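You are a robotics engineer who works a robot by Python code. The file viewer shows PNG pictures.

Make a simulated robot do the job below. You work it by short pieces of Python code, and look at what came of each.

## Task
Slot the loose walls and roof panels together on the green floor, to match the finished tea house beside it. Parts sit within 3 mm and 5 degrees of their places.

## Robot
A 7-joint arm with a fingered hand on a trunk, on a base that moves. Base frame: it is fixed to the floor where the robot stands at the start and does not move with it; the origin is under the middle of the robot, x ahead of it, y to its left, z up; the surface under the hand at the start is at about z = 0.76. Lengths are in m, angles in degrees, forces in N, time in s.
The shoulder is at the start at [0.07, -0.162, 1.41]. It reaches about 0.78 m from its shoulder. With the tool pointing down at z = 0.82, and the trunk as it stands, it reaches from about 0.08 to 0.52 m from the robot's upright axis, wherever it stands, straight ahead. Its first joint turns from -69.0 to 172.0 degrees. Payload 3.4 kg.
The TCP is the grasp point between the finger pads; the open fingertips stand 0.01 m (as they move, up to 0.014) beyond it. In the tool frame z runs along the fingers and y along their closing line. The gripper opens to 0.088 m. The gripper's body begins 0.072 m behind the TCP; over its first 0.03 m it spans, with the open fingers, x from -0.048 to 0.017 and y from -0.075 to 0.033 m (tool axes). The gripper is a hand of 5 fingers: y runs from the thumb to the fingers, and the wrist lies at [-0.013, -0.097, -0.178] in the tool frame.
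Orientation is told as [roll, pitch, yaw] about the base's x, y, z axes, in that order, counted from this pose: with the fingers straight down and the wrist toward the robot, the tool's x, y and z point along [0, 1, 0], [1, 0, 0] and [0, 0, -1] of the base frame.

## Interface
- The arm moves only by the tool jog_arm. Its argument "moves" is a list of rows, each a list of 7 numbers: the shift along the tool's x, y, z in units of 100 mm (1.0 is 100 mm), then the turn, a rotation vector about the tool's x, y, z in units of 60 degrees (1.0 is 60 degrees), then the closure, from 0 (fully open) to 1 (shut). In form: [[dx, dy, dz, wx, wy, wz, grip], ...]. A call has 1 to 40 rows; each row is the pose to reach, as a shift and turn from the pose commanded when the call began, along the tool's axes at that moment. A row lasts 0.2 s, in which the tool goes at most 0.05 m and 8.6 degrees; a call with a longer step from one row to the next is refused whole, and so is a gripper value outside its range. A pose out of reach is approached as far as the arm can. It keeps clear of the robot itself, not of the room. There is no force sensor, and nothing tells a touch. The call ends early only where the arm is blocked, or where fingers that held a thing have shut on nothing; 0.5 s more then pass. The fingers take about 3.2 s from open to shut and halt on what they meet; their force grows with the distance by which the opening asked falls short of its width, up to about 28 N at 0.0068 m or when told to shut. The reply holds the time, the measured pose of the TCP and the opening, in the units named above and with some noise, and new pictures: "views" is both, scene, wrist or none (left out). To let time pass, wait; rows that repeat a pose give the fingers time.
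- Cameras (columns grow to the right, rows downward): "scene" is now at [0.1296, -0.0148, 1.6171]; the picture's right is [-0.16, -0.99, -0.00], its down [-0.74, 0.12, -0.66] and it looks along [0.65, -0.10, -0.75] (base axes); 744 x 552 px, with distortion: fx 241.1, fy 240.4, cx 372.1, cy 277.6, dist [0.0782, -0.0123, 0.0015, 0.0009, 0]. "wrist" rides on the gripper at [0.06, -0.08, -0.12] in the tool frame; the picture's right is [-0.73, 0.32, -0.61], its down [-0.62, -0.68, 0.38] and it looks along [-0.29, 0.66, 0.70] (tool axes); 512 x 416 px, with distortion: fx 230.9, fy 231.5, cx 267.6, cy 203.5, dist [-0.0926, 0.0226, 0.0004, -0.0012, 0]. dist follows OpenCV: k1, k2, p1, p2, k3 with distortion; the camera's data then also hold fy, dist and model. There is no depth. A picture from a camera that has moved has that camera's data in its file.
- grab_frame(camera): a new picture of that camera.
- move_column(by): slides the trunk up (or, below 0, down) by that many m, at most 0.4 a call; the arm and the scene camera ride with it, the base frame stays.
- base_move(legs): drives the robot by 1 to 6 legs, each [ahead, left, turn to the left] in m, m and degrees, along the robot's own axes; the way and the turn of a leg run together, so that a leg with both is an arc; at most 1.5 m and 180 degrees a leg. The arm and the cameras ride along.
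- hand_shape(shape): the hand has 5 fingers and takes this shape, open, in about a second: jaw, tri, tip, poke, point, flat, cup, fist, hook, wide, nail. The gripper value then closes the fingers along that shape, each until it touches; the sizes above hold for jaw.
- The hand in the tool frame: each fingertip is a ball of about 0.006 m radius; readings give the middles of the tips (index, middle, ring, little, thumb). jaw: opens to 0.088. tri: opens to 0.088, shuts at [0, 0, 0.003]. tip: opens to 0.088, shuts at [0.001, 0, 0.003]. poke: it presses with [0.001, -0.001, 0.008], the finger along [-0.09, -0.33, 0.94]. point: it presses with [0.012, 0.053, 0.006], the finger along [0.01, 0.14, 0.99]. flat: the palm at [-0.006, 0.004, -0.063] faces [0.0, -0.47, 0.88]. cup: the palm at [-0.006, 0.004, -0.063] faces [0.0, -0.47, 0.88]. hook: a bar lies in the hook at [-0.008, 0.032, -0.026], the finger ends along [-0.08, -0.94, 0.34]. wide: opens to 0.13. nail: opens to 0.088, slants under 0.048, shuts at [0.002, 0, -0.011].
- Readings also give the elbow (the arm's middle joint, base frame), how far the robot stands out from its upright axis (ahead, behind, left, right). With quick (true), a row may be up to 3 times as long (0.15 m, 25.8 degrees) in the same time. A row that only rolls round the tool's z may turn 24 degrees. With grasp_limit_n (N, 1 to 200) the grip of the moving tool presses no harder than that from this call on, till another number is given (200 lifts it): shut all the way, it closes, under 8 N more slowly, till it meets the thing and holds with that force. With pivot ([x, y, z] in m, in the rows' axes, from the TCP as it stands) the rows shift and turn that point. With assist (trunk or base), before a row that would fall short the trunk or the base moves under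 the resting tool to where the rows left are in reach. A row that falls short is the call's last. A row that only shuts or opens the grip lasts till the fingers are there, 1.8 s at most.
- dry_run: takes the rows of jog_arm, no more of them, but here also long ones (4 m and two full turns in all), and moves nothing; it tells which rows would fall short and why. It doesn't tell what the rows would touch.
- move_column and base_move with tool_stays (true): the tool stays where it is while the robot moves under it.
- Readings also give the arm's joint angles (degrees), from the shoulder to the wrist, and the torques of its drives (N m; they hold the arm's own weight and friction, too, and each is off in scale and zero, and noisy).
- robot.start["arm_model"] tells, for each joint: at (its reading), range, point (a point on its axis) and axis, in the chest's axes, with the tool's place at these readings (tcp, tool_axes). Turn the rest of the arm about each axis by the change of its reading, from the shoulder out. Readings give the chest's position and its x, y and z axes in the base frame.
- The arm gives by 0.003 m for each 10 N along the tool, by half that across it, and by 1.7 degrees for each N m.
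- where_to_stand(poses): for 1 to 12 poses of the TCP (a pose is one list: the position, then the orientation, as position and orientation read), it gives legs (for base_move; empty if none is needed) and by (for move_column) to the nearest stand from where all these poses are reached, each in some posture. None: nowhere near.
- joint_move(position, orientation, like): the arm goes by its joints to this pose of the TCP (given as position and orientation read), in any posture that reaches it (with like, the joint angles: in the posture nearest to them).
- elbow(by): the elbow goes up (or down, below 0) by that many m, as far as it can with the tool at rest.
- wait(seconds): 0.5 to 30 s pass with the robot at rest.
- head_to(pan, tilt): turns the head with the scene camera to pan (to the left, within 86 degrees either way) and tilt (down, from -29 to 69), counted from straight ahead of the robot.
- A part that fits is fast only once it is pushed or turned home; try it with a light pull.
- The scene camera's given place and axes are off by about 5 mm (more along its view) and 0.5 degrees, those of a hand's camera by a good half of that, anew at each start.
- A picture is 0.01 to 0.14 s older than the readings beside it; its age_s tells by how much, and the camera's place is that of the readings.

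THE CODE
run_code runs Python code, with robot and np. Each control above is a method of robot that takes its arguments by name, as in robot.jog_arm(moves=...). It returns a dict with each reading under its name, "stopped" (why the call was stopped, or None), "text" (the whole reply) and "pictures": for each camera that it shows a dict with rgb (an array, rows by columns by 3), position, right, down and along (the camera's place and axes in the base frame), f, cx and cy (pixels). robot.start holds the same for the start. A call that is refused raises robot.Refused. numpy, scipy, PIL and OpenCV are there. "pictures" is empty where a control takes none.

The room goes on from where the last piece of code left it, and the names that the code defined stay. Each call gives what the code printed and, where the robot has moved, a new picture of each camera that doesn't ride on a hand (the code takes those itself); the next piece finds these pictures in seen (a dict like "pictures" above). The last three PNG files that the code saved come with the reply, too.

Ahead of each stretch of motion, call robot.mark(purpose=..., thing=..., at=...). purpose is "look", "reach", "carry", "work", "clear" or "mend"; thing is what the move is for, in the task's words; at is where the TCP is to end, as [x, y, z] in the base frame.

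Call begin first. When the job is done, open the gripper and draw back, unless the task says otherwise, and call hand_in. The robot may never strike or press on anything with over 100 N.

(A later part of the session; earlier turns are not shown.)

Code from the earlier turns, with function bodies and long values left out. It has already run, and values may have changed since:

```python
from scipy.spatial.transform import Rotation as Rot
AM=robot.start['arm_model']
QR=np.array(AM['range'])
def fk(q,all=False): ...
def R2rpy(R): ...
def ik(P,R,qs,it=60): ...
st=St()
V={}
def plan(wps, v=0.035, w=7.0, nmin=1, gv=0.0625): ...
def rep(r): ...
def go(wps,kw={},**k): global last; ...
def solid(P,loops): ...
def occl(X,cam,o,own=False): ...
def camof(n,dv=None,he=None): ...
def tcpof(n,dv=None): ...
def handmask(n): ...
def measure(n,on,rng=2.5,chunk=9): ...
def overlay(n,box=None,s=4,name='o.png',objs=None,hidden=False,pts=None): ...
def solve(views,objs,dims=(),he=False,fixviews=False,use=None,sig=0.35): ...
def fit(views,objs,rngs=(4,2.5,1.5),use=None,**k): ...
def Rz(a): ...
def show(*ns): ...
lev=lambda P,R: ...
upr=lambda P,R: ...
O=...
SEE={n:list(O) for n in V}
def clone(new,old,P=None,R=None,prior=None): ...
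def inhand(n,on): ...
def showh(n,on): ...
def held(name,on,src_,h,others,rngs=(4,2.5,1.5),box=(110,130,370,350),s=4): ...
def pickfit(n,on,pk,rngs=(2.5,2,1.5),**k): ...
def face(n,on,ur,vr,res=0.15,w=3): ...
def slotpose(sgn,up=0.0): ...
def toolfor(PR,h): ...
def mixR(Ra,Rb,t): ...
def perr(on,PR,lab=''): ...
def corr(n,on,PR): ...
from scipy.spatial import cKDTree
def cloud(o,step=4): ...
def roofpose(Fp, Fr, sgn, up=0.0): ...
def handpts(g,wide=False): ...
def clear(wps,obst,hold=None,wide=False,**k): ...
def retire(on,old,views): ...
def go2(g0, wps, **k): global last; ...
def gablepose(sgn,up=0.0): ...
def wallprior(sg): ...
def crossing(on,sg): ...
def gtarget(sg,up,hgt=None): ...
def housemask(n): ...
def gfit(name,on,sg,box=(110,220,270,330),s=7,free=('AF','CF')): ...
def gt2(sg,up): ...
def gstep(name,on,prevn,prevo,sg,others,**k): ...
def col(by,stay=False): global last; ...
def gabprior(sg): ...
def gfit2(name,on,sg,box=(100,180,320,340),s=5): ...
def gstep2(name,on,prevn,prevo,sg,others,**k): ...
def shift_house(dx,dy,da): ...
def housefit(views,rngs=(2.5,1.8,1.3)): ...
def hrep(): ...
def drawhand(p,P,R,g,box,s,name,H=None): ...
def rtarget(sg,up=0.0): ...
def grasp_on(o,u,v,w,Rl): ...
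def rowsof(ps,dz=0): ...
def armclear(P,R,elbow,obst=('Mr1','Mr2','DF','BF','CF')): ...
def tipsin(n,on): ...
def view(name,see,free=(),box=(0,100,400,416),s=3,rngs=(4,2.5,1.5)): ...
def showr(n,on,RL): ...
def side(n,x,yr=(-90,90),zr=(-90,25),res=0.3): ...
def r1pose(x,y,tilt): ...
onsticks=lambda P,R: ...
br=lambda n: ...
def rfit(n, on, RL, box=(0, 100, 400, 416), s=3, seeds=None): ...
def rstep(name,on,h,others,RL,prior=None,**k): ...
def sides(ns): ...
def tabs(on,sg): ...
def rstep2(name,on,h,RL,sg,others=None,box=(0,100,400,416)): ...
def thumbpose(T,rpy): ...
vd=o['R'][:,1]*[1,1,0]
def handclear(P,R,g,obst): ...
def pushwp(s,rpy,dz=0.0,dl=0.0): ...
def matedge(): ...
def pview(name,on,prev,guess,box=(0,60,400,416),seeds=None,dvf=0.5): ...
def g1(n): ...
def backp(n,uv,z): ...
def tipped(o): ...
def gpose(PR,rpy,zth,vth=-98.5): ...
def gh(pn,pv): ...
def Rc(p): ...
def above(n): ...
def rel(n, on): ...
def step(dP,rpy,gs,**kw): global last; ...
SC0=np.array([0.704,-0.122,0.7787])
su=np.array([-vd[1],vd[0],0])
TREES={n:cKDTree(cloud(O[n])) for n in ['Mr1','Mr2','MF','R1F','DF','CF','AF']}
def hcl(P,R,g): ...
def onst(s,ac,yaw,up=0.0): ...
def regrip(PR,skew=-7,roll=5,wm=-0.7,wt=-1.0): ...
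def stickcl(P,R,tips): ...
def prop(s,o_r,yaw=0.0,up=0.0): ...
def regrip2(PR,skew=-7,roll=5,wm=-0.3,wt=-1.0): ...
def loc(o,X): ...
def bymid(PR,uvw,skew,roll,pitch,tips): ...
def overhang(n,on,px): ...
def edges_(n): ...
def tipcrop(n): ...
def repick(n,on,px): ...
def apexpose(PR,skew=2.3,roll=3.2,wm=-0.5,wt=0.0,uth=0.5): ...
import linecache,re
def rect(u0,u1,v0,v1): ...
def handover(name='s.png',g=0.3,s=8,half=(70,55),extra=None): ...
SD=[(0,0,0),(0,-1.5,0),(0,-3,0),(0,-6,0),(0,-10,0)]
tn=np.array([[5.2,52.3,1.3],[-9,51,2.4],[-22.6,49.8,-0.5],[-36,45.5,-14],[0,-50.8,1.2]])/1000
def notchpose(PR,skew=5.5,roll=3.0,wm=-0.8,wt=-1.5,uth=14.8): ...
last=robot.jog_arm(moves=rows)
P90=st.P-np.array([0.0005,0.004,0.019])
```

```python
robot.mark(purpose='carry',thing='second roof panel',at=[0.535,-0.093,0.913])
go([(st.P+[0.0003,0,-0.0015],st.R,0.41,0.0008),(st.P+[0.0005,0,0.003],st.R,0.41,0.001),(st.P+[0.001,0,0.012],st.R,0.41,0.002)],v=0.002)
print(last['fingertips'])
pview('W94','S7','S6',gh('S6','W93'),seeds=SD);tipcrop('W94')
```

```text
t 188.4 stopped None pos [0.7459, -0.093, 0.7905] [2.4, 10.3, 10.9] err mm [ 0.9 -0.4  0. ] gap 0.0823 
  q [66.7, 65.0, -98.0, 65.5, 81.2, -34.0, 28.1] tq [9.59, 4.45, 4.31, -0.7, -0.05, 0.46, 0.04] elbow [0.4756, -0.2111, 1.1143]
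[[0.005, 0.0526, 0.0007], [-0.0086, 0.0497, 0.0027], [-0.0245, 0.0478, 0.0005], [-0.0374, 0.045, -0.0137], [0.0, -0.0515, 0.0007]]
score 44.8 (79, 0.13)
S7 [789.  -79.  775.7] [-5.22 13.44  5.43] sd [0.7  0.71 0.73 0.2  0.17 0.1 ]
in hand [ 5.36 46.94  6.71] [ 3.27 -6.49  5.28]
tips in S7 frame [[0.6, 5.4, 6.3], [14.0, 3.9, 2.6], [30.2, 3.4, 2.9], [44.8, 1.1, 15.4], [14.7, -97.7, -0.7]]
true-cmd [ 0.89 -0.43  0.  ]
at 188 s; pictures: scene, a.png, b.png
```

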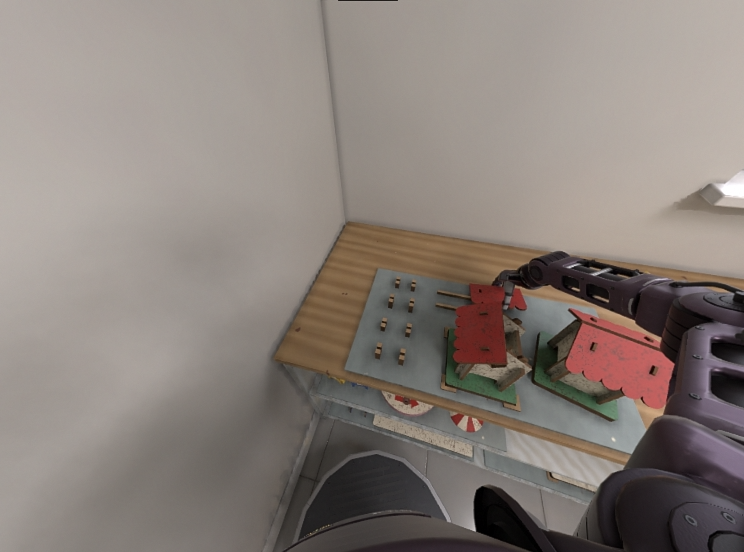

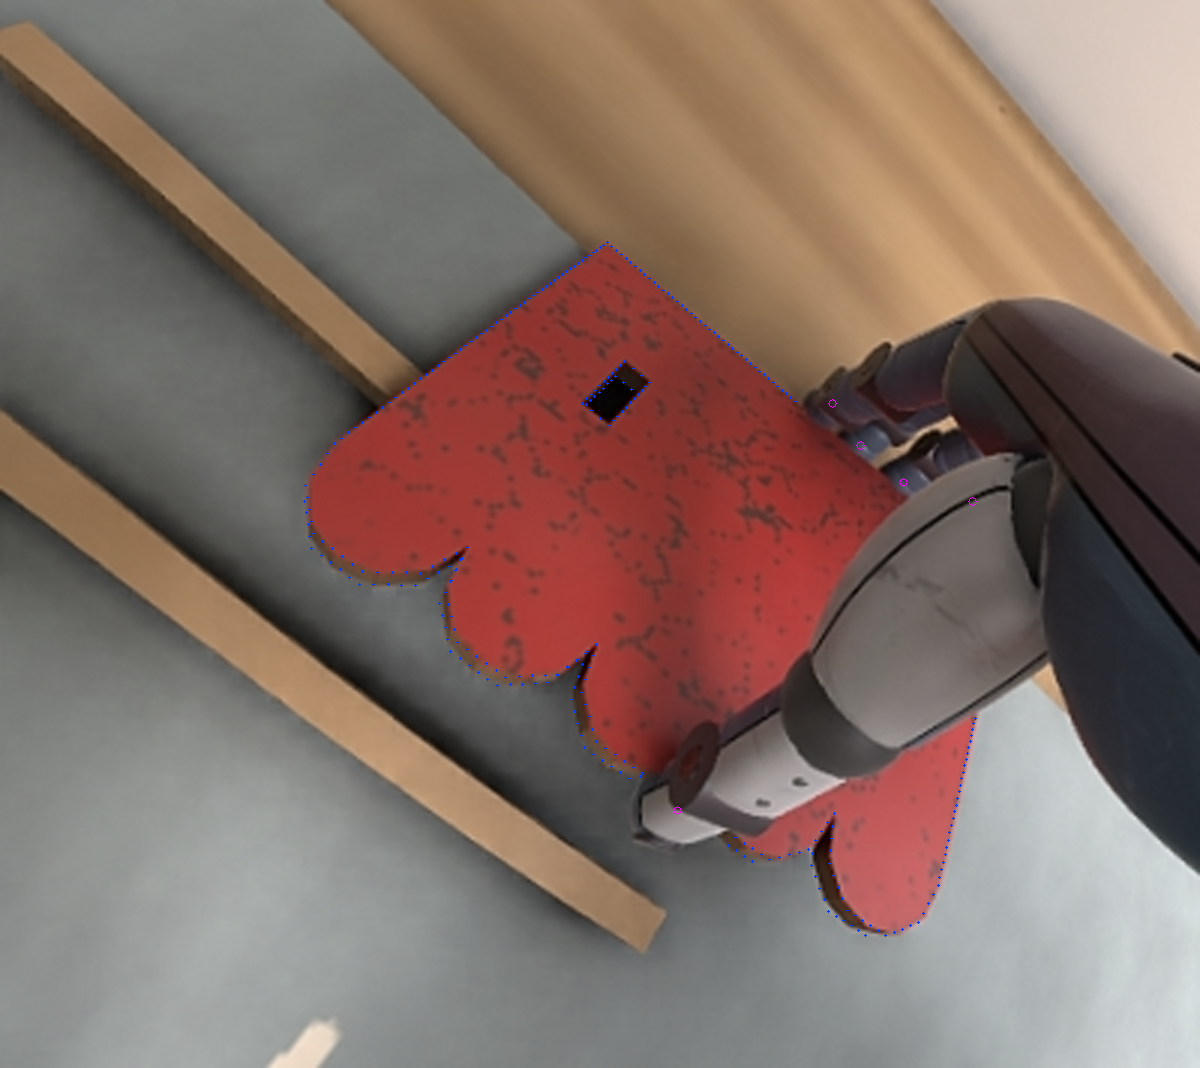

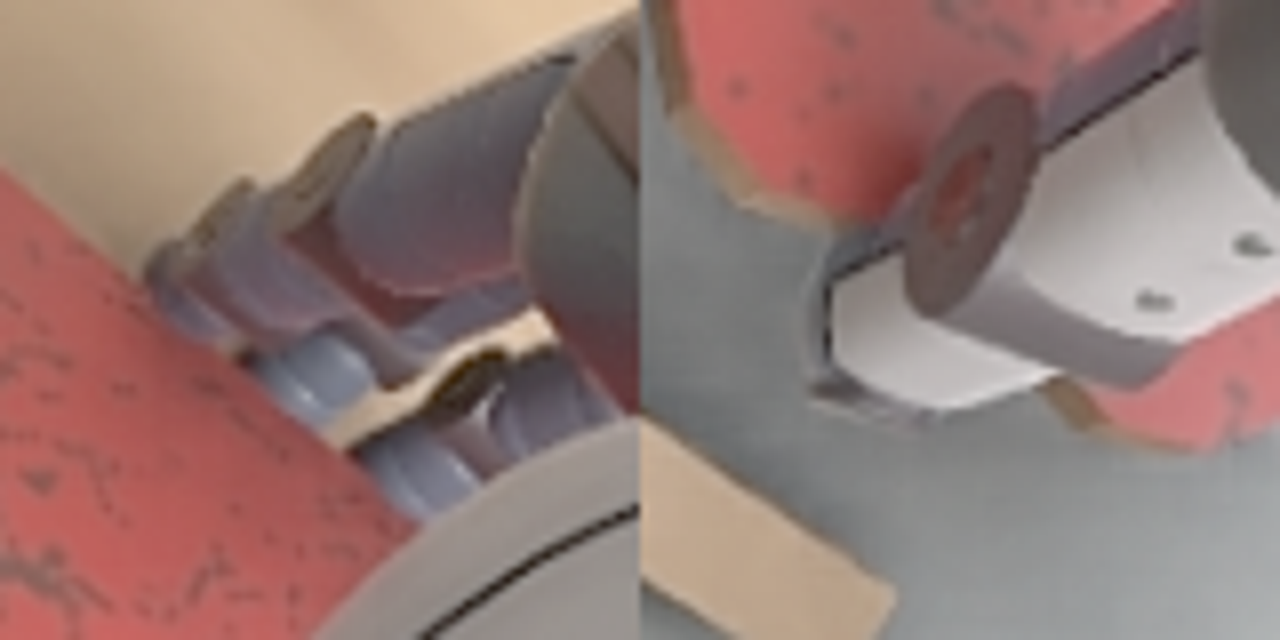

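```python
h1=inhand('W55','R1n')
def pose6(PR): return PR[0].round(4).tolist()+R2rpy(PR[1]).round(1).tolist()
PTr=toolfor(rtarget(1,0.004),h1);print(pose6(PTr))
print(robot.where_to_stand(poses=[pose6(PTr)])['text'])
for nm,PR in [('here',prop(35,3)),('sticks 95',onst(60,0,95)),('sticks 95 left',onst(140,0,95)),('sticks 150',onst(60,0,150)),('185',onst(60,0,185))]:
    g_=toolfor(PR,h1);print(nm,pose6(g_),hcl(*g_,0.25));print('   ',robot.where_to_stand(poses=[pose6(g_)])['text'].replace('\n',' | '));print('   both',robot.where_to_stand(poses=[pose6(g_),pose6(PTr)])['text'].replace('\n',' | '))
print([(j['range']) for j in robot.start['arm_model']['joints']] if 'joints' in robot.start['arm_model'] else robot.start['arm_model'])
```

```text
[0.5277, -0.0942, 0.9142, 6.6, 34.0, -77.2]
legs: []
by: 0.0
here [0.7428, -0.0856, 0.7774, 0.3, -12.8, -167.6] (90, 'MF')
    legs: None | by: None
   both legs: None | by: None
sticks 95 [0.7011, -0.0618, 0.7802, 1.8, -0.7, -78.0] (41, 'R1F')
    legs: [] | by: -0.2
   both legs: [] | by: -0.2
sticks 95 left [0.6938, 0.0178, 0.7802, 1.8, -0.7, -78.0] (52, 'R1F')
    legs: [[0.0, 0.0, 15.0]] | by: -0.1
   both legs: [] | by: -0.2
sticks 150 [0.6997, -0.0599, 0.7802, 1.8, -0.7, -23.0] (-27, 'R1F')
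    legs: [] | by: 0.0
   both legs: [] | by: 0.0
185 [0.6981, -0.0597, 0.7802, 1.8, -0.7, 12.0] (-5, 'R1F')
    legs: [] | by: 0.0
   both legs: [] | by: 0.0
{'at': [6.63, 16.29, -25.24, 114.73, 0.18, -80.64, 29.7], 'range': [[-66.0, 170.0], [-23.0, 147.0], [-147.0, 147.0], [2.0, 144.0], [-164.0, 164.0], [-81.0, 81.0], [-172.0, 172.0]], 'point': [[0.0697, -0.0934, 0.0001], [0.0697, -0.1599, 0.0002], [0.08, -0.186, -0.0881], [0.13, -0.2353, -0.2946], [0.2091, -0.1968, -0.2873], [0.348, -0.1099, -0.2189], [0.3811, -0.1099, -0.2628]], 'axis': [[0.0, -1.0, 0.0012], [-0.9933, -0.0001, -0.1157], [0.111, -0.2816, -0.9531], [0.3941, -0.8679, 0.3024], [0.7822, 0.4895, 0.3854], [0.3957, -0.8681, 0.2996], [0.6021, -0.0012, -0.7985]], 'slides': [False, False, False, False, False, False, False], 'tcp': [0.4449, -0.0975, -0.3967], 'tool_axes': [[0.0, 1.0, -0.0015], [1.0, 0.0, 0.0003], [0.0003, -0.0015, -1.0]]}
at 188 s; pictures: scene
```

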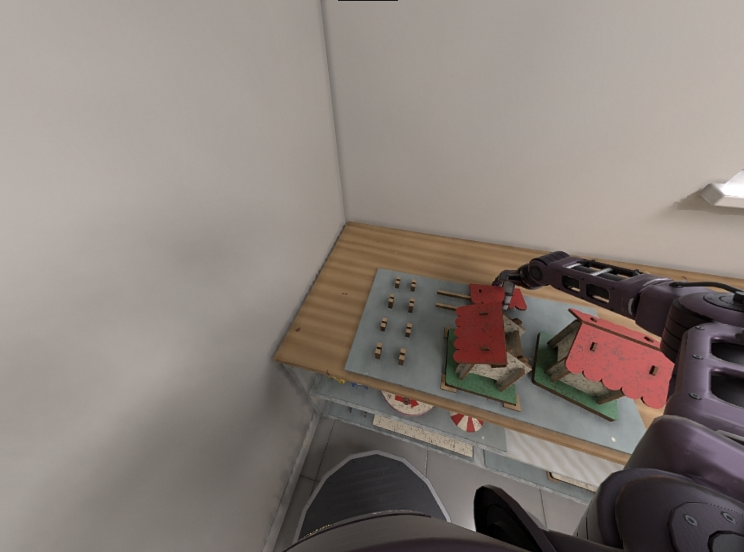

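```python
for n in V:
    if n in SEE and SEE[n] and re.match(r'[ABCD]\d+$',SEE[n][0]):
        p,r=inhand(n,SEE[n][0]);print(n,SEE[n][0],(-r.T@p*1000).round(1),end=' ; ')
```

```text
W3 A3 [ -0.8 105.5  -1.4] ; W4 A4 [  0.5 104.6   0.7] ; W5 A5 [ -0.8 104.6   0.1] ; W6 A6 [ -0.8 104.6   0.1] ; W7 A7 [ -0.6 104.6   0.2] ; W8 A8 [ -1.  104.1  -0.4] ; W9 A9 [ -1.  104.   -0.4] ; W10 A10 [ -1.2 104.7  -0.5] ; W13 C13 [  0.3 104.1   0.4] ; W14 C14 [  0.2 103.9   0.3] ; W15 C15 [  0.2 103.9   0.3] ; W16 C16 [  0.1 103.6   0.4] ; W19 D19 [ -0.9 138.1  -0.4] ; W20 D20 [ -1.  138.2  -0.1] ; W21 D21 [ -1.  138.   -0.3] ; W22 D22 [ -1.  138.3   0. ] ; W23 D23 [ -1.4 139.7   1. ] ; W24 D24 [ -0.5 136.4  -1.3] ; W25 D25 [ -0.6 136.6  -0.8] ; W28 B28 [ -1.8 136.6  -0.3] ; W29 B29 [ -1.9 136.3  -0.6] ; W30 B30 [ -1.9 136.   -0.7] ; W31 B31 [ -1.9 136.1  -0.7] ; W32 B32 [ -2.9 132.5  -2.3] ; W33 B33 [ -2.9 133.7  -1.6] ; W34 B34 [ -2.4 134.1  -1.7] ; W35 B35 [ -3.1 134.3  -1. ] ; XW20 D20 [ -1.  138.2  -0.1] ; XW21 D21 [ -1.  138.   -0.3] ; XW14 C14 [  0.2 103.9   0.3] ;
at 188 s; pictures: none, as the robot has not moved
```

```python
CH=np.array(last['chest position']);CA=np.array(last['chest axes']).T
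print(fk(np.array(last['joint angles']))[0]@CA.T+CH,last['position'])
HT=cKDTree(np.vstack([cloud(O[n]) for n in ['Mr1','Mr2','R1F','DF','BF','CF','AF']]))
rng_=np.random.default_rng(0);SEEDS=[np.array(last['joint angles'],float)]+[rng_.uniform(QR[:,0],QR[:,1]) for _ in range(10)]
def postures(PR,dz=0,dh=0,dxy=(0,0),seeds=None):
    A=Rz(dh)@CA;c=CH+[dxy[0],dxy[1],dz];out=[]
    for s in seeds or SEEDS:
        q,e,pts=ik(A.T@(PR[0]-c),A.T@PR[1],s.copy());m=min((q-QR[:,0]).min(),(QR[:,1]-q).min())
        if e<1e-3 and m>0:
            pts=fk(q,True)[2]@A.T+c;wr=PR[0]+PR[1]@[-0.013,-0.097,-0.178];fa=wr+np.linspace(0,1,30)[:,None]*(pts[3]-wr)
            if not any(np.abs(q-o_[1]).max()<25 for o_ in out): out.append((round(m),q.round(0),pts[3].round(2),round(1000*(HT.query(fa)[0].min()-0.04))))
    return sorted(out,key=lambda x:-x[0])
for nm,PR in [('place',PTr)]+[('grasp %d s%d'%(y,s),toolfor(onst(s,0,y),h1)) for y,s in[(100,60),(112,60),(112,130),(150,150)]]:
    for dz in(0,-0.07,-0.14):
        print(nm,R2rpy(PR[1]).round(0),dz,[(a_,b.tolist(),c.tolist(),d) for a_,b,c,d in postures(PR,dz)[:2]])
```

```text
[ 0.7452 -0.0919  0.7916] [0.7459, -0.093, 0.7905]
Traceback (most recent call last):
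  File "code152", line 15, in <module>
    print(nm,R2rpy(PR[1]).round(0),dz,[(a_,b.tolist(),c.tolist(),d) for a_,b,c,d in postures(PR,dz)[:2]])
                                                                                    ~~~~~~~~^^^^^^^
  File "code152", line 8, in postures
    q,e,pts=ik(A.T@(PR[0]-c),A.T@PR[1],s.copy());m=min((q-QR[:,0]).min(),(QR[:,1]-q).min())
            ~~^^^^^^^^^^^^^^^^^^^^^^^^^^^^^^^^^^
  File "code5", line 16, in ik
    p,r,pts,J=fkj(q);e=np.r_[P-p,0.3*Rot.from_matrix(R@r.T).as_rotvec()];J[3:]*=0.3
              ~~~^^^
  File "code5", line 9, in fkj
    pts.append(R@PT[i]+t);ax.append(R@AX[i]);Ri=rod(AX[i],np.radians(q[i]-q0[i]));t=t+R@(PT[i]-Ri@PT[i]);R=R@Ri
                 ~~^^^
IndexError: tuple index out of range
at 188 s; pictures: none, as the robot has not moved
```

```python
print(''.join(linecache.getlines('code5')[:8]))
PT=np.array(AM['point'])
for nm,PR in [('place',PTr)]+[('grasp %d s%d'%(y,s),toolfor(onst(s,0,y),h1)) for y,s in[(100,60),(112,60),(112,130),(150,150)]]:
    for dz in(0,-0.07,-0.14):
        print(nm,R2rpy(PR[1]).round(0),dz,[(a_,b.tolist(),c.tolist(),d) for a_,b,c,d in postures(PR,dz)[:2]])
```

```text
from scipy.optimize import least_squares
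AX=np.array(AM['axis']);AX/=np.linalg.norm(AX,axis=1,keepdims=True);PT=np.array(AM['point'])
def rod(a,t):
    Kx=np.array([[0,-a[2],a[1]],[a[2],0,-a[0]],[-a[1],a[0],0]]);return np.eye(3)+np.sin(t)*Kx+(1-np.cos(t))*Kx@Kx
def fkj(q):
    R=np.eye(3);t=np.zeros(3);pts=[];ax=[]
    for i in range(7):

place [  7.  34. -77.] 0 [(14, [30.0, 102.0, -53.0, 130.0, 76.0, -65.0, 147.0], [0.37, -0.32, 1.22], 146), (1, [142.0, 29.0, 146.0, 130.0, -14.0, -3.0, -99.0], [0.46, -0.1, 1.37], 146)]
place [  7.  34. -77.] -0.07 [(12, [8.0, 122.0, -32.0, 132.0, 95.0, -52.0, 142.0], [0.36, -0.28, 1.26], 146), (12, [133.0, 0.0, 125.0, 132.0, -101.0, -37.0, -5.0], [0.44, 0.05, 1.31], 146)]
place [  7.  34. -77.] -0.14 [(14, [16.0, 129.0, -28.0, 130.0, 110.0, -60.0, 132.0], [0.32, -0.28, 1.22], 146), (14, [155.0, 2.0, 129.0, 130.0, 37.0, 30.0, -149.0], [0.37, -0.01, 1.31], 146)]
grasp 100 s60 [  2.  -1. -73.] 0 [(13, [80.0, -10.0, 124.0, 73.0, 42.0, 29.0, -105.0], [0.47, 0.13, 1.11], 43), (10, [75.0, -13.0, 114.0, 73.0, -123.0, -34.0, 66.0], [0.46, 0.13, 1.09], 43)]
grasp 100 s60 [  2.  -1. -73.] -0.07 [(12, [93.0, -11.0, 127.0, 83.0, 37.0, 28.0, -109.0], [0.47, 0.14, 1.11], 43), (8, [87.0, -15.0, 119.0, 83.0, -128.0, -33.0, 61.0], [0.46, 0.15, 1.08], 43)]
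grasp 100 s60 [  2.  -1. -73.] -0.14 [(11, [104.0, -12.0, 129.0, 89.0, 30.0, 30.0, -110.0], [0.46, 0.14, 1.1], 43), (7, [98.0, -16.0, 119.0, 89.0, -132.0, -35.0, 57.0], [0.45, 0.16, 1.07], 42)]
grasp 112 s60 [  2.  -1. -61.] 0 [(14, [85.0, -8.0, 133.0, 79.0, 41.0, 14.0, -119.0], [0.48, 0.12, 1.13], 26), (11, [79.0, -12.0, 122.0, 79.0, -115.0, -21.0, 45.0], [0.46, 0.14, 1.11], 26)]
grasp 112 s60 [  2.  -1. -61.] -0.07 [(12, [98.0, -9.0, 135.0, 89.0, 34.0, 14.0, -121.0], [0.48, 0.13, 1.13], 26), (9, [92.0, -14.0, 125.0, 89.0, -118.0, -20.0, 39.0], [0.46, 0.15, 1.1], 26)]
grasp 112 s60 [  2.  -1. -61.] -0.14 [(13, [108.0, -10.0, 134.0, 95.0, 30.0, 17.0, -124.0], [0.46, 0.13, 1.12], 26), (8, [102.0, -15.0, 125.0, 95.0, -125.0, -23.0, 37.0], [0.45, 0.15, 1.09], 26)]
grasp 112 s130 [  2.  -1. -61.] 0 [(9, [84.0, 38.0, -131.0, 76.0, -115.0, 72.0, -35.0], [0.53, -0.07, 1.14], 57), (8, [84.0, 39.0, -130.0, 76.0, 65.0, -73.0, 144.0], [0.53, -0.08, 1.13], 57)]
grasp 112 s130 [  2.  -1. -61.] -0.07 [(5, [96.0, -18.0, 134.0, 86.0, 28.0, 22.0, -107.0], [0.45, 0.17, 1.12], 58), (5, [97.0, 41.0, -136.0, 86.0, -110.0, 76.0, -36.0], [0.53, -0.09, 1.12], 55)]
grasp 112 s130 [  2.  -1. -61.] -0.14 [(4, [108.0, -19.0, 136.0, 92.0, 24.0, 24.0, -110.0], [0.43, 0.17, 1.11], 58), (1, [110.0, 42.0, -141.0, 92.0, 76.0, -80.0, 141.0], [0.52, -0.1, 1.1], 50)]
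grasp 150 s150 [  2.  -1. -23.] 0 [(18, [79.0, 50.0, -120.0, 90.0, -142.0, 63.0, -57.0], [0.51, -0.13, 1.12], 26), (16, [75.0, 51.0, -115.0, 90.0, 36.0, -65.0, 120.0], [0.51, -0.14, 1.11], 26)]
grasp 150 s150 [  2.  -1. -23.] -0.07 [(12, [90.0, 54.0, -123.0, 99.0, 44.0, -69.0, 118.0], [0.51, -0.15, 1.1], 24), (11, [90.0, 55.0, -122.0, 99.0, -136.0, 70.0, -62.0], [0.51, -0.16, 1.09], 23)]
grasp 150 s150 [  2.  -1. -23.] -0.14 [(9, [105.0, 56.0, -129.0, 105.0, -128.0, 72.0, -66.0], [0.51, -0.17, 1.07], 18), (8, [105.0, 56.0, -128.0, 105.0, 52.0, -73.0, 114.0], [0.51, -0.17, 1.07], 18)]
at 188 s; pictures: none, as the robot has not moved
```

```python
t55=V['W55']['tips'];t51=V['W51']['tips']
PRp=prop(35,3.3);Gn=notchpose(PRp,5.3,1.5,-1.2,2.5);hn=(Gn[1].T@(PRp[0]-Gn[0]),Gn[1].T@PRp[1]);print(R2rpy(Gn[1]))
def stickcl2(P,R,tips):
    d=((P+tips[[0,1,2,4]]@R.T)-SC0);a_=d@vd*1000;s_=d@su*1000;return round((np.hypot(np.maximum(np.abs(np.abs(a_)-25)-4,0),np.maximum(np.abs(s_-100)-100,0))-7).min(),1)
qa=[np.array([80,45,-122,83,50,-68,132.])];qb=[np.array([50,60,-60,70,120,-50,-40.]),np.array([55,70,-70,75,130,-40,-70.])]
for yaw in (95,100,105,110,115,145,150,155,160,170,180):
  for s in (120,145,165):
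    best=None
    for ac in range(-12,13,2):
        PR=onst(s,ac,yaw);A_=toolfor(PR,hn);B_=toolfor(PR,h1);c=min(stickcl2(*A_,tn),stickcl2(*B_,t55),stickcl2(*B_,t51))
        if best is None or c>best[0]: best=(c,ac,A_,B_)
    c,ac,A_,B_=best
    pa=postures(A_,seeds=qb);pb=postures(B_,seeds=qa)
    print(yaw,s,ac,'tips',c,'set',hcl(*A_,0.25),pa[0][0] if pa else None,'rev',hcl(*B_,0.2),(pb[0][0],pb[0][3]) if pb else None)
```

```text
contact tips [[0.1, 4.6, 0.2], [14.3, 4.5, -1.2], [28.0, 4.7, 1.3], [42.1, 1.9, 14.6], [14.8, -97.6, 2.5]]
[ 2.6244 13.3722 10.6674]
95 120 4 tips -4.6 set (59, 'CF') 12 rev (50, 'R1F') (6, 71)
95 145 4 tips -4.6 set (51, 'R1F') 14 rev (57, 'R1F') (5, 83)
95 165 0 tips -0.6 set (43, 'R1F') 17 rev (57, 'R1F') (5, 92)
100 120 -6 tips -3.6 set (56, 'CF') 11 rev (36, 'R1F') (6, 62)
100 145 -6 tips -3.6 set (50, 'R1F') 13 rev (44, 'R1F') (6, 75)
100 165 -4 tips -0.9 set (47, 'R1F') 14 rev (51, 'R1F') (5, 87)
105 120 -4 tips -5.5 set (66, 'CF') 5 rev (34, 'R1F') (7, 58)
105 145 -6 tips -5.1 set (57, 'R1F') 9 rev (39, 'R1F') (6, 70)
105 165 -8 tips -1.4 set (50, 'R1F') 11 rev (46, 'R1F') (6, 81)
110 120 4 tips -6.6 set (81, 'CF') None rev (35, 'R1F') (8, 56)
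110 145 4 tips -6.6 set (74, 'R1F') None rev (43, 'R1F') (8, 68)
110 165 -12 tips -1.9 set (54, 'R1F') 8 rev (39, 'R1F') (7, 76)
115 120 -12 tips -6.5 set (73, 'CF') None rev (16, 'R1F') (8, 43)
115 145 -12 tips -6.5 set (67, 'R1F') 1 rev (24, 'R1F') (7, 58)
115 165 -12 tips -6.3 set (62, 'R1F') 3 rev (34, 'R1F') (7, 70)
145 120 -8 tips -6.4 set (58, 'AF') None rev (-9, 'R1F') (15, 13)
145 145 -8 tips -6.4 set (67, 'R1F') None rev (0, 'R1F') (14, 28)
145 165 6 tips -2.4 set (84, 'R1F') None rev (19, 'R1F') (15, 41)
150 120 -12 tips -5.6 set (50, 'AF') None rev (-16, 'R1F') (16, 8)
150 145 -12 tips -5.6 set (62, 'R1F') None rev (-7, 'R1F') (15, 23)
150 165 6 tips -0.3 set (81, 'R1F') None rev (15, 'R1F') (16, 36)
155 120 -2 tips -3.1 set (55, 'AF') None rev (-9, 'R1F') (20, 4)
155 145 -2 tips -3.1 set (66, 'AF') None rev (-3, 'R1F') (18, 18)
155 165 2 tips 0.5 set (75, 'R1F') None rev (8, 'R1F') (18, 30)
160 120 -2 tips -0.0 set (51, 'AF') None rev (-11, 'R1F') (23, -1)
160 145 -2 tips -0.0 set (62, 'AF') None rev (-6, 'R1F') (21, 13)
160 165 2 tips 2.9 set (72, 'R1F') None rev (4, 'R1F') (20, 25)
170 120 0 tips 6.9 set (48, 'AF') None rev (-16, 'R1F') (30, -11)
170 145 0 tips 6.9 set (55, 'AF') None rev (-8, 'R1F') (27, 3)
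170 165 0 tips 7.2 set (66, 'AF') None rev (-2, 'R1F') (26, 14)
180 120 2 tips 11.3 set (49, 'AF') None rev (-25, 'R1F') (38, -20)
180 145 2 tips 11.3 set (51, 'AF') None rev (-11, 'R1F') (35, -6)
180 165 2 tips 11.3 set (60, 'AF') None rev (-2, 'R1F') (33, 5)
at 188 s; pictures: none, as the robot has not moved
```

```python
def hcl2(P,R,g):
    H=handpts(g,True);X=H[:,:3]@R.T+P;d=np.array([t.query(X)[0]-H[:,3] for t in TREES.values()]);i,j=np.unravel_index(d.argmin(),d.shape);return round(1000*d.min()),list(TREES)[i],(H[j]*1000).round().astype(int).tolist()
for yaw in (80,88,95,102,110):
  for s in (30,40):
    for ac in (-8,0,8):
        PR=onst(s,ac,yaw);A_=toolfor(PR,hn);B_=toolfor(PR,h1)
        pa=postures(A_,seeds=qb[:1]);pb=postures(B_,seeds=qa)
        print(yaw,s,ac,'tips',stickcl2(*A_,tn),stickcl2(*B_,t55),'set',hcl2(*A_,0.25),pa[0][0] if pa else None,'rev',hcl2(*B_,0.2),(pb[0][0],pb[0][3]) if pb else None)
print(pb)
```

```text
80 30 -8 tips -5.5 7.3 set (6, 'Mr2', [60, -80, -125, 25]) 17 rev (35, 'MF', [-23, 64, -12, 7]) (5, 40)
80 30 0 tips -7.0 4.1 set (8, 'Mr2', [60, -80, -125, 25]) 15 rev (36, 'MF', [-36, 64, -12, 7]) (5, 43)
80 30 8 tips -7.0 -3.9 set (11, 'Mr2', [60, -80, -125, 25]) 11 rev (37, 'MF', [-36, 64, -12, 7]) (5, 46)
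80 40 -8 tips -5.5 -0.7 set (16, 'Mr2', [60, -80, -125, 25]) 18 rev (45, 'MF', [-23, 64, -12, 7]) (5, 42)
80 40 0 tips -7.0 -3.8 set (18, 'Mr2', [60, -80, -125, 25]) 16 rev (46, 'MF', [-36, 64, -12, 7]) (5, 46)
80 40 8 tips -7.0 -3.9 set (20, 'Mr2', [60, -80, -125, 25]) 13 rev (47, 'MF', [-36, 64, -12, 7]) (5, 48)
88 30 -8 tips -7.0 8.5 set (1, 'Mr2', [60, -80, -125, 25]) 9 rev (31, 'MF', [-36, 64, -12, 7]) (6, 32)
88 30 0 tips -6.7 9.5 set (5, 'Mr2', [60, -80, -125, 25]) 3 rev (33, 'MF', [-36, 64, -12, 7]) (7, 36)
88 30 8 tips -7.0 3.5 set (8, 'Mr2', [60, -80, -125, 25]) None rev (36, 'MF', [-36, 64, -12, 7]) (7, 39)
88 40 -8 tips -7.0 -0.5 set (11, 'Mr2', [60, -80, -125, 25]) 11 rev (41, 'MF', [-36, 64, -12, 7]) (6, 35)
88 40 0 tips -6.7 -0.5 set (14, 'Mr2', [60, -80, -125, 25]) 7 rev (42, 'MF', [-36, 64, -12, 7]) (6, 38)
88 40 8 tips -7.0 3.5 set (17, 'Mr2', [60, -80, -125, 25]) None rev (45, 'MF', [-36, 64, -12, 7]) (7, 42)
95 30 -8 tips -6.3 2.1 set (1, 'Mr2', [60, -80, -125, 25]) None rev (29, 'MF', [-36, 64, -12, 7]) (7, 24)
95 30 0 tips -7.0 10.1 set (5, 'Mr2', [60, -80, -125, 25]) None rev (33, 'MF', [-36, 64, -12, 7]) (8, 28)
95 30 8 tips -7.0 9.9 set (9, 'Mr2', [60, -80, -125, 25]) None rev (37, 'MF', [-36, 64, -12, 7]) (8, 33)
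95 40 -8 tips -6.3 1.6 set (9, 'Mr2', [60, -80, -125, 25]) 3 rev (33, 'R1F', [-13, -70, -140, 40]) (7, 27)
95 40 0 tips -7.0 3.8 set (13, 'Mr2', [60, -80, -125, 25]) None rev (41, 'R1F', [-13, -97, -178, 45]) (8, 31)
95 40 8 tips -7.0 2.7 set (16, 'Mr2', [60, -80, -125, 25]) None rev (45, 'MF', [-36, 64, -12, 7]) (8, 35)
102 30 -8 tips -0.0 -4.4 set (3, 'Mr2', [60, -80, -125, 25]) None rev (20, 'R1F', [-13, -97, -178, 45]) (8, 16)
102 30 0 tips -7.0 3.6 set (7, 'Mr2', [60, -80, -125, 25]) None rev (27, 'R1F', [-13, -97, -178, 45]) (9, 20)
102 30 8 tips -6.3 10.6 set (12, 'Mr2', [60, -80, -125, 25]) None rev (34, 'R1F', [-13, -97, -178, 45]) (10, 25)
102 40 -8 tips -0.0 -4.4 set (10, 'Mr2', [60, -80, -125, 25]) None rev (23, 'R1F', [-13, -97, -178, 45]) (8, 19)
102 40 0 tips -7.0 0.8 set (14, 'Mr2', [60, -80, -125, 25]) None rev (30, 'R1F', [-13, -97, -178, 45]) (9, 23)
102 40 8 tips -6.3 0.6 set (18, 'Mr2', [60, -80, -125, 25]) None rev (37, 'R1F', [-13, -97, -178, 45]) (9, 27)
110 30 -8 tips -7.0 -7.0 set (7, 'Mr2', [60, -80, -125, 25]) None rev (7, 'R1F', [-13, -97, -178, 45]) (10, 6)
110 30 0 tips 0.2 -3.5 set (13, 'Mr2', [60, -80, -125, 25]) None rev (14, 'R1F', [-13, -97, -178, 45]) (10, 11)
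110 30 8 tips -7.0 4.5 set (19, 'Mr2', [60, -80, -125, 25]) None rev (21, 'R1F', [-13, -97, -178, 45]) (11, 16)
110 40 -8 tips -7.0 -7.0 set (13, 'Mr2', [60, -80, -125, 25]) None rev (10, 'R1F', [-13, -97, -178, 45]) (9, 10)
110 40 0 tips -2.2 -3.5 set (18, 'Mr2', [60, -80, -125, 25]) None rev (17, 'R1F', [-13, -97, -178, 45]) (10, 14)
110 40 8 tips -7.0 -0.2 set (24, 'Mr2', [60, -80, -125, 25]) None rev (24, 'R1F', [-13, -97, -178, 45]) (11, 18)
[(11, array([  80.,   51., -124.,   76.,   58.,  -70.,  137.]), array([ 0.51, -0.14,  1.13]), 18)]
at 188 s; pictures: none, as the robot has not moved
```

```python
P,R=tcpof('W94');o=O['S7'];PRs=prop(35,3.6,yaw=0.3)
# where the panel will lie: under the hand as now, 0.5 mm further out
d=o['P']+[0.0005,0,0]-PRs[0];d[2]=0;PRs=(PRs[0]+d-[0,0,0.21*(d@vd)],PRs[1]);print(PRs[0])
G=apexpose(PRs,skew=3.8,roll=2.2,wm=-0.3,wt=-1.0,uth=0.9)
off=np.array([0.0006,-0.0006,0.0006]);Rcmd=G[1]@R.T@st.R
robot.mark(purpose='mend',thing='second roof panel',at=G[0].round(4).tolist())
P1=st.P+[0.0005,0,-0.0075];r1=plan([(P1,st.R,0.41)],v=0.002)[0]
def rowat(Pn,Rn,g): return np.r_[st.R.T@(Pn-st.P)*10,np.degrees(Rot.from_matrix(st.R.T@Rn).as_rotvec())/60,g].tolist()
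rows=r1+[r1[-1],r1[-1][:6]+[0.18]]+[rowat(P1+(G[0]-off-P1)*f,mixR(st.R,Rcmd,f),0.18) for f in(0.2,0.5,0.8,1)]+[rowat(G[0]-off,Rcmd,0.21)]
last=robot.jog_arm(moves=rows,grasp_limit_n=3);st.P,st.R,st.g=G[0]-off,Rcmd,0.21;rep(last);print(last['fingertips'])
if last['stopped']: print(last['text'])
pview('W95','S8','S7',lambda n:PRs);rel('W95','S8')
```

```text
[ 0.7895 -0.079   0.7689]
contact tips [[-11.3, 4.4, 1.1], [2.6, 5.4, -0.3], [16.7, 5.5, 1.8], [30.6, 0.4, 14.1], [0.9, -103.0, -1.0]]
t 192.5 stopped None pos [0.7413, -0.082, 0.7783] [3.1, 10.0, 10.0] err mm [-0.2 -1.8  0.2] gap 0.1001 
  q [65.3, 63.7, -98.2, 66.0, 78.1, -32.5, 33.6] tq [9.42, 4.15, 4.03, -0.63, -0.13, 0.41, 0.04] elbow [0.4762, -0.2054, 1.1086]
[[0.0047, 0.0568, -0.002], [-0.0092, 0.0567, -0.0018], [-0.0226, 0.0585, -0.0054], [-0.0358, 0.0545, -0.0206], [0.0009, -0.0581, -0.0027]]
score 60.1 (80, 0.09)
S8 [789.2 -79.3 768.7] [ 0.03 12.06  5.85] sd [0.7  0.71 0.72 0.13 0.16 0.1 ]
in hand [-5.7  48.61  0.85] [ 1.95 -2.27  4.13]
tips in S8 frame [[-10.8, 7.3, 3.5], [3.0, 8.2, 2.8], [16.4, 10.9, 5.9], [30.5, 7.4, 20.5], [1.2, -107.0, 0.0]]
true-cmd [-0.17 -1.85  0.24]
bias -0.29 edge at v -3.4 above [13.  12.1 14.6 29.6 24.6] when shut [ 9.4  8.9 11.4 24.7 19.8] corner 8.2
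at 193 s; pictures: scene, a.png
```

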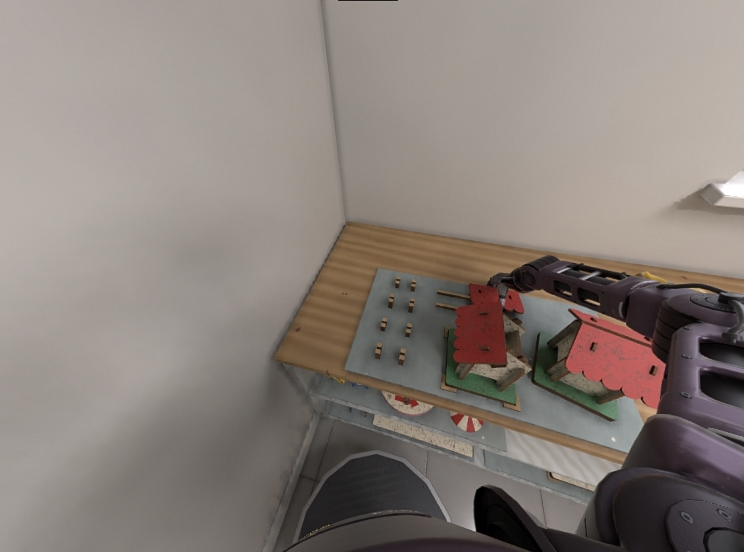

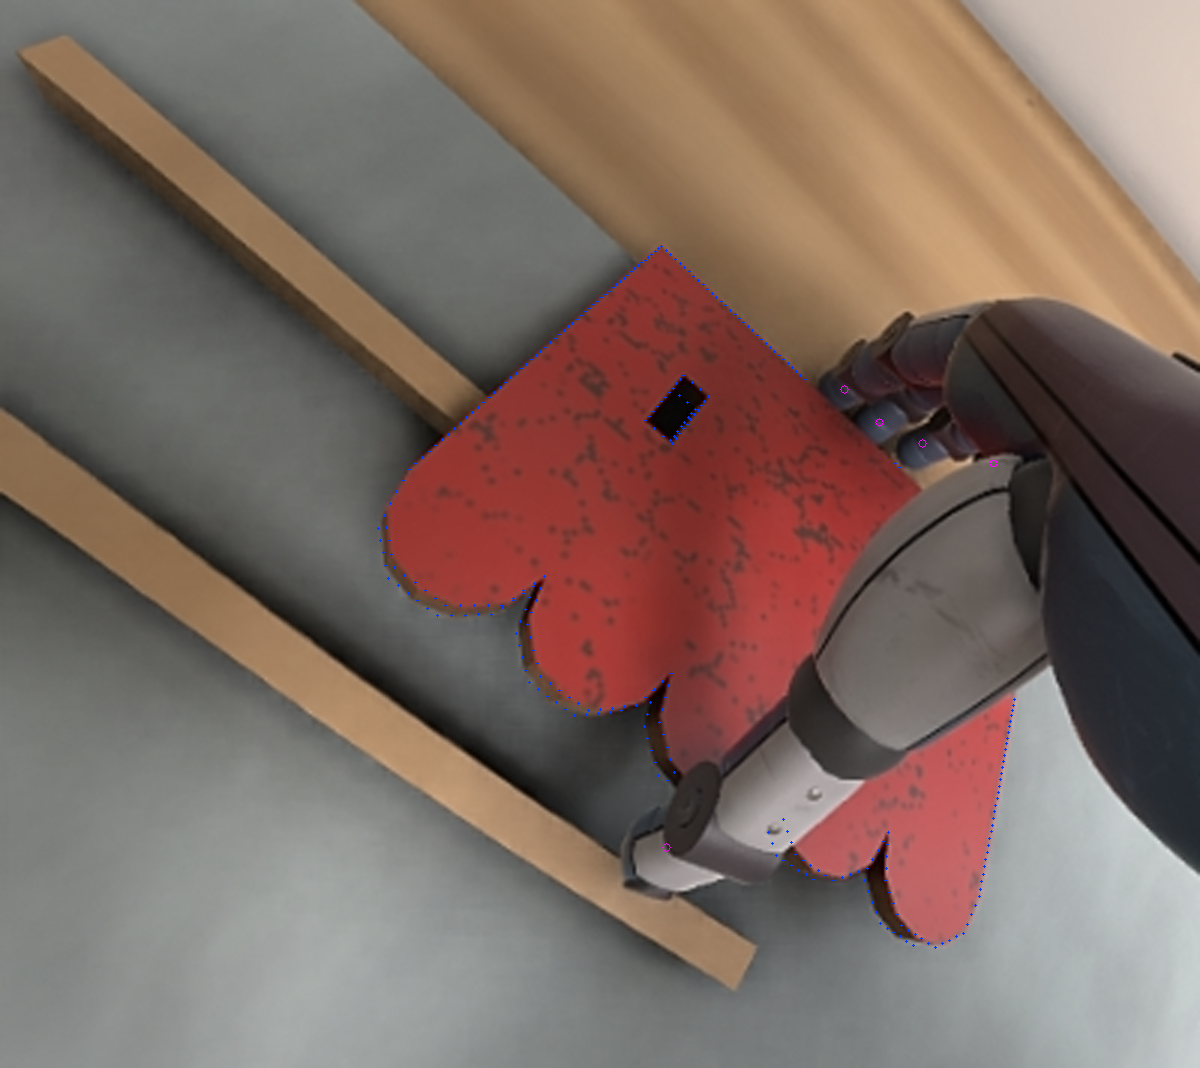

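```python
def thu(n,on):
    p,r=inhand(n,on);x=(np.array([0,-0.0535,-0.0008])-p)@r*1000;print('thumb at contact: true u %.2f v %.1f w %.1f'%(x[0]-0.9,x[1],x[2]))
thu('W86','R2y');thu('W95','S8')
step([0.2,0.6,0],None,[0.21,0.235,0.235])
pview('W96','S9','S8',lambda n:(O['S8']['P'],O['S8']['R']),seeds=[(0,0,0),(1,0,0),(0,1,0),(0,-1,0)]);rel('W96','S9');thu('W96','S9')
```

```text
thumb at contact: true u -1.64 v -102.8 w -1.4
thumb at contact: true u 0.77 v -102.3 w -1.7
t 193.2 stopped None pos [0.7413, -0.0819, 0.7783] [3.1, 10.0, 10.0] err mm [-0.4 -2.3  0.2] gap 0.1012 
  q [65.3, 63.7, -98.1, 66.0, 78.1, -32.5, 33.6] tq [9.53, 4.05, 4.04, -0.61, -0.1, 0.36, 0.03] elbow [0.4762, -0.2054, 1.1086]
[[0.0054, 0.0544, -0.0008], [-0.0091, 0.0563, -0.0002], [-0.0228, 0.0561, -0.0031], [-0.0365, 0.0538, -0.0197], [-0.0009, -0.056, -0.0023]]
score 58.4 (79, 0.09)
S9 [789.2 -79.2 768.7] [ 0.01 12.05  5.86] sd [0.7  0.71 0.72 0.13 0.16 0.1 ]
in hand [-5.73 48.6   0.84] [ 1.93 -2.3   4.11]
tips in S9 frame [[-11.4, 4.9, 2.3], [2.9, 7.9, 1.2], [16.6, 8.6, 3.5], [31.1, 6.8, 19.5], [2.8, -104.7, -0.4]]
true-cmd [-0.37 -2.35  0.24]
bias -0.27 edge at v -3.4 above [12.3 10.6 12.8 28.7 23.8] when shut [ 9.4  8.9 11.4 24.7 19.7] corner 8.1
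thumb at contact: true u 0.71 v -102.2 w -1.7
at 193 s; pictures: scene, a.png
```

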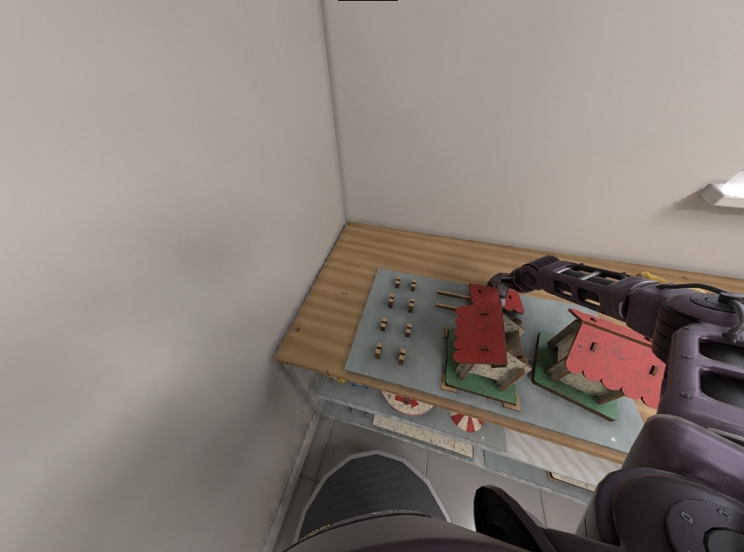

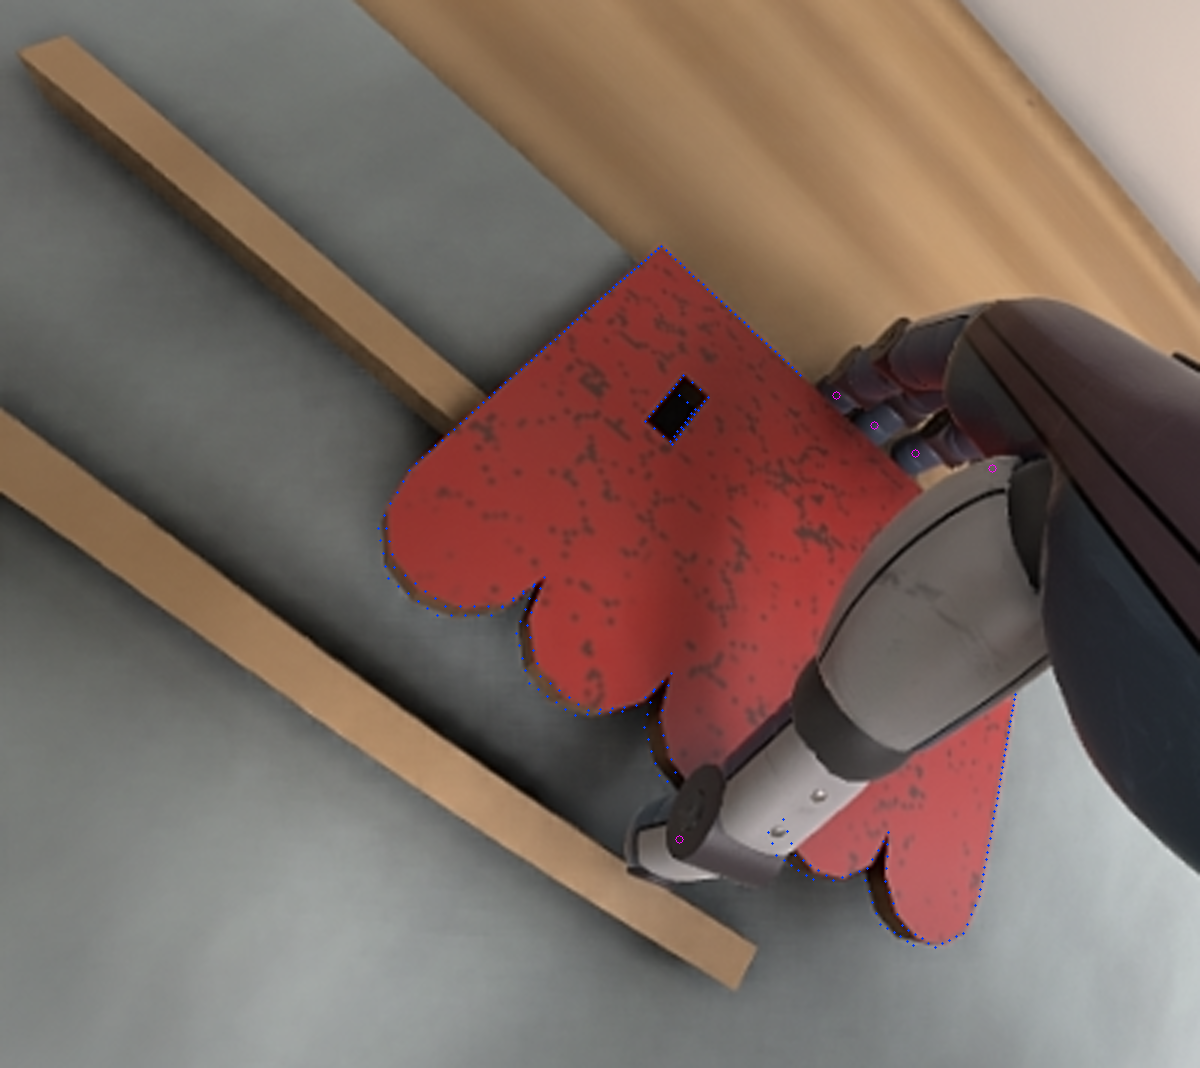

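```python
step([0,0.6,0.4],None,[0.235]+[0.37]*14,grasp_limit_n=3)
pview('W97','T1','S9',lambda n:(O['S9']['P'],O['S9']['R']),seeds=[(0,0,0),(2,0,0),(-2,0,0),(0,1,0),(0,-1,0),(0,0,2),(0,0,-2)]);rel('W97','T1');thu('W97','T1');tipcrop('W97')
```

```text
t 196.7 stopped None pos [0.7421, -0.0807, 0.7796] [3.1, 9.9, 9.9] err mm [ 0.4 -1.7  1.1] gap 0.0918 
  q [65.4, 63.7, -98.1, 66.1, 77.8, -32.6, 34.0] tq [7.94, 4.37, 2.94, -0.65, -0.15, -0.05, -0.07] elbow [0.48, -0.2074, 1.11]
[[0.0045, 0.0556, 0.0008], [-0.0092, 0.0527, 0.0026], [-0.0237, 0.052, -0.0011], [-0.0359, 0.0451, -0.0145], [-0.0006, -0.0535, -0.0014]]
score 60.8 (81, 0.09)
T1 [789.7 -78.7 768.7] [-0.1  12.08  4.97] sd [0.7  0.71 0.72 0.14 0.16 0.1 ]
in hand [-6.35 48.45  2.3 ] [ 2.05 -2.26  4.9 ]
tips in T1 frame [[-11.3, 6.1, 2.2], [2.5, 4.5, -0.2], [17.1, 4.9, 2.9], [30.4, -1.4, 15.5], [3.1, -102.1, 0.1]]
true-cmd [ 0.43 -1.75  1.14]
bias -0.22 edge at v -4.0 above [11.8  9.8 12.8 26.5 23.6] when shut [10.7 10.2 12.7 26.1 20.9] corner 7.9
thumb at contact: true u 1.53 v -102.2 w -0.5
at 197 s; pictures: scene, a.png, b.png
```

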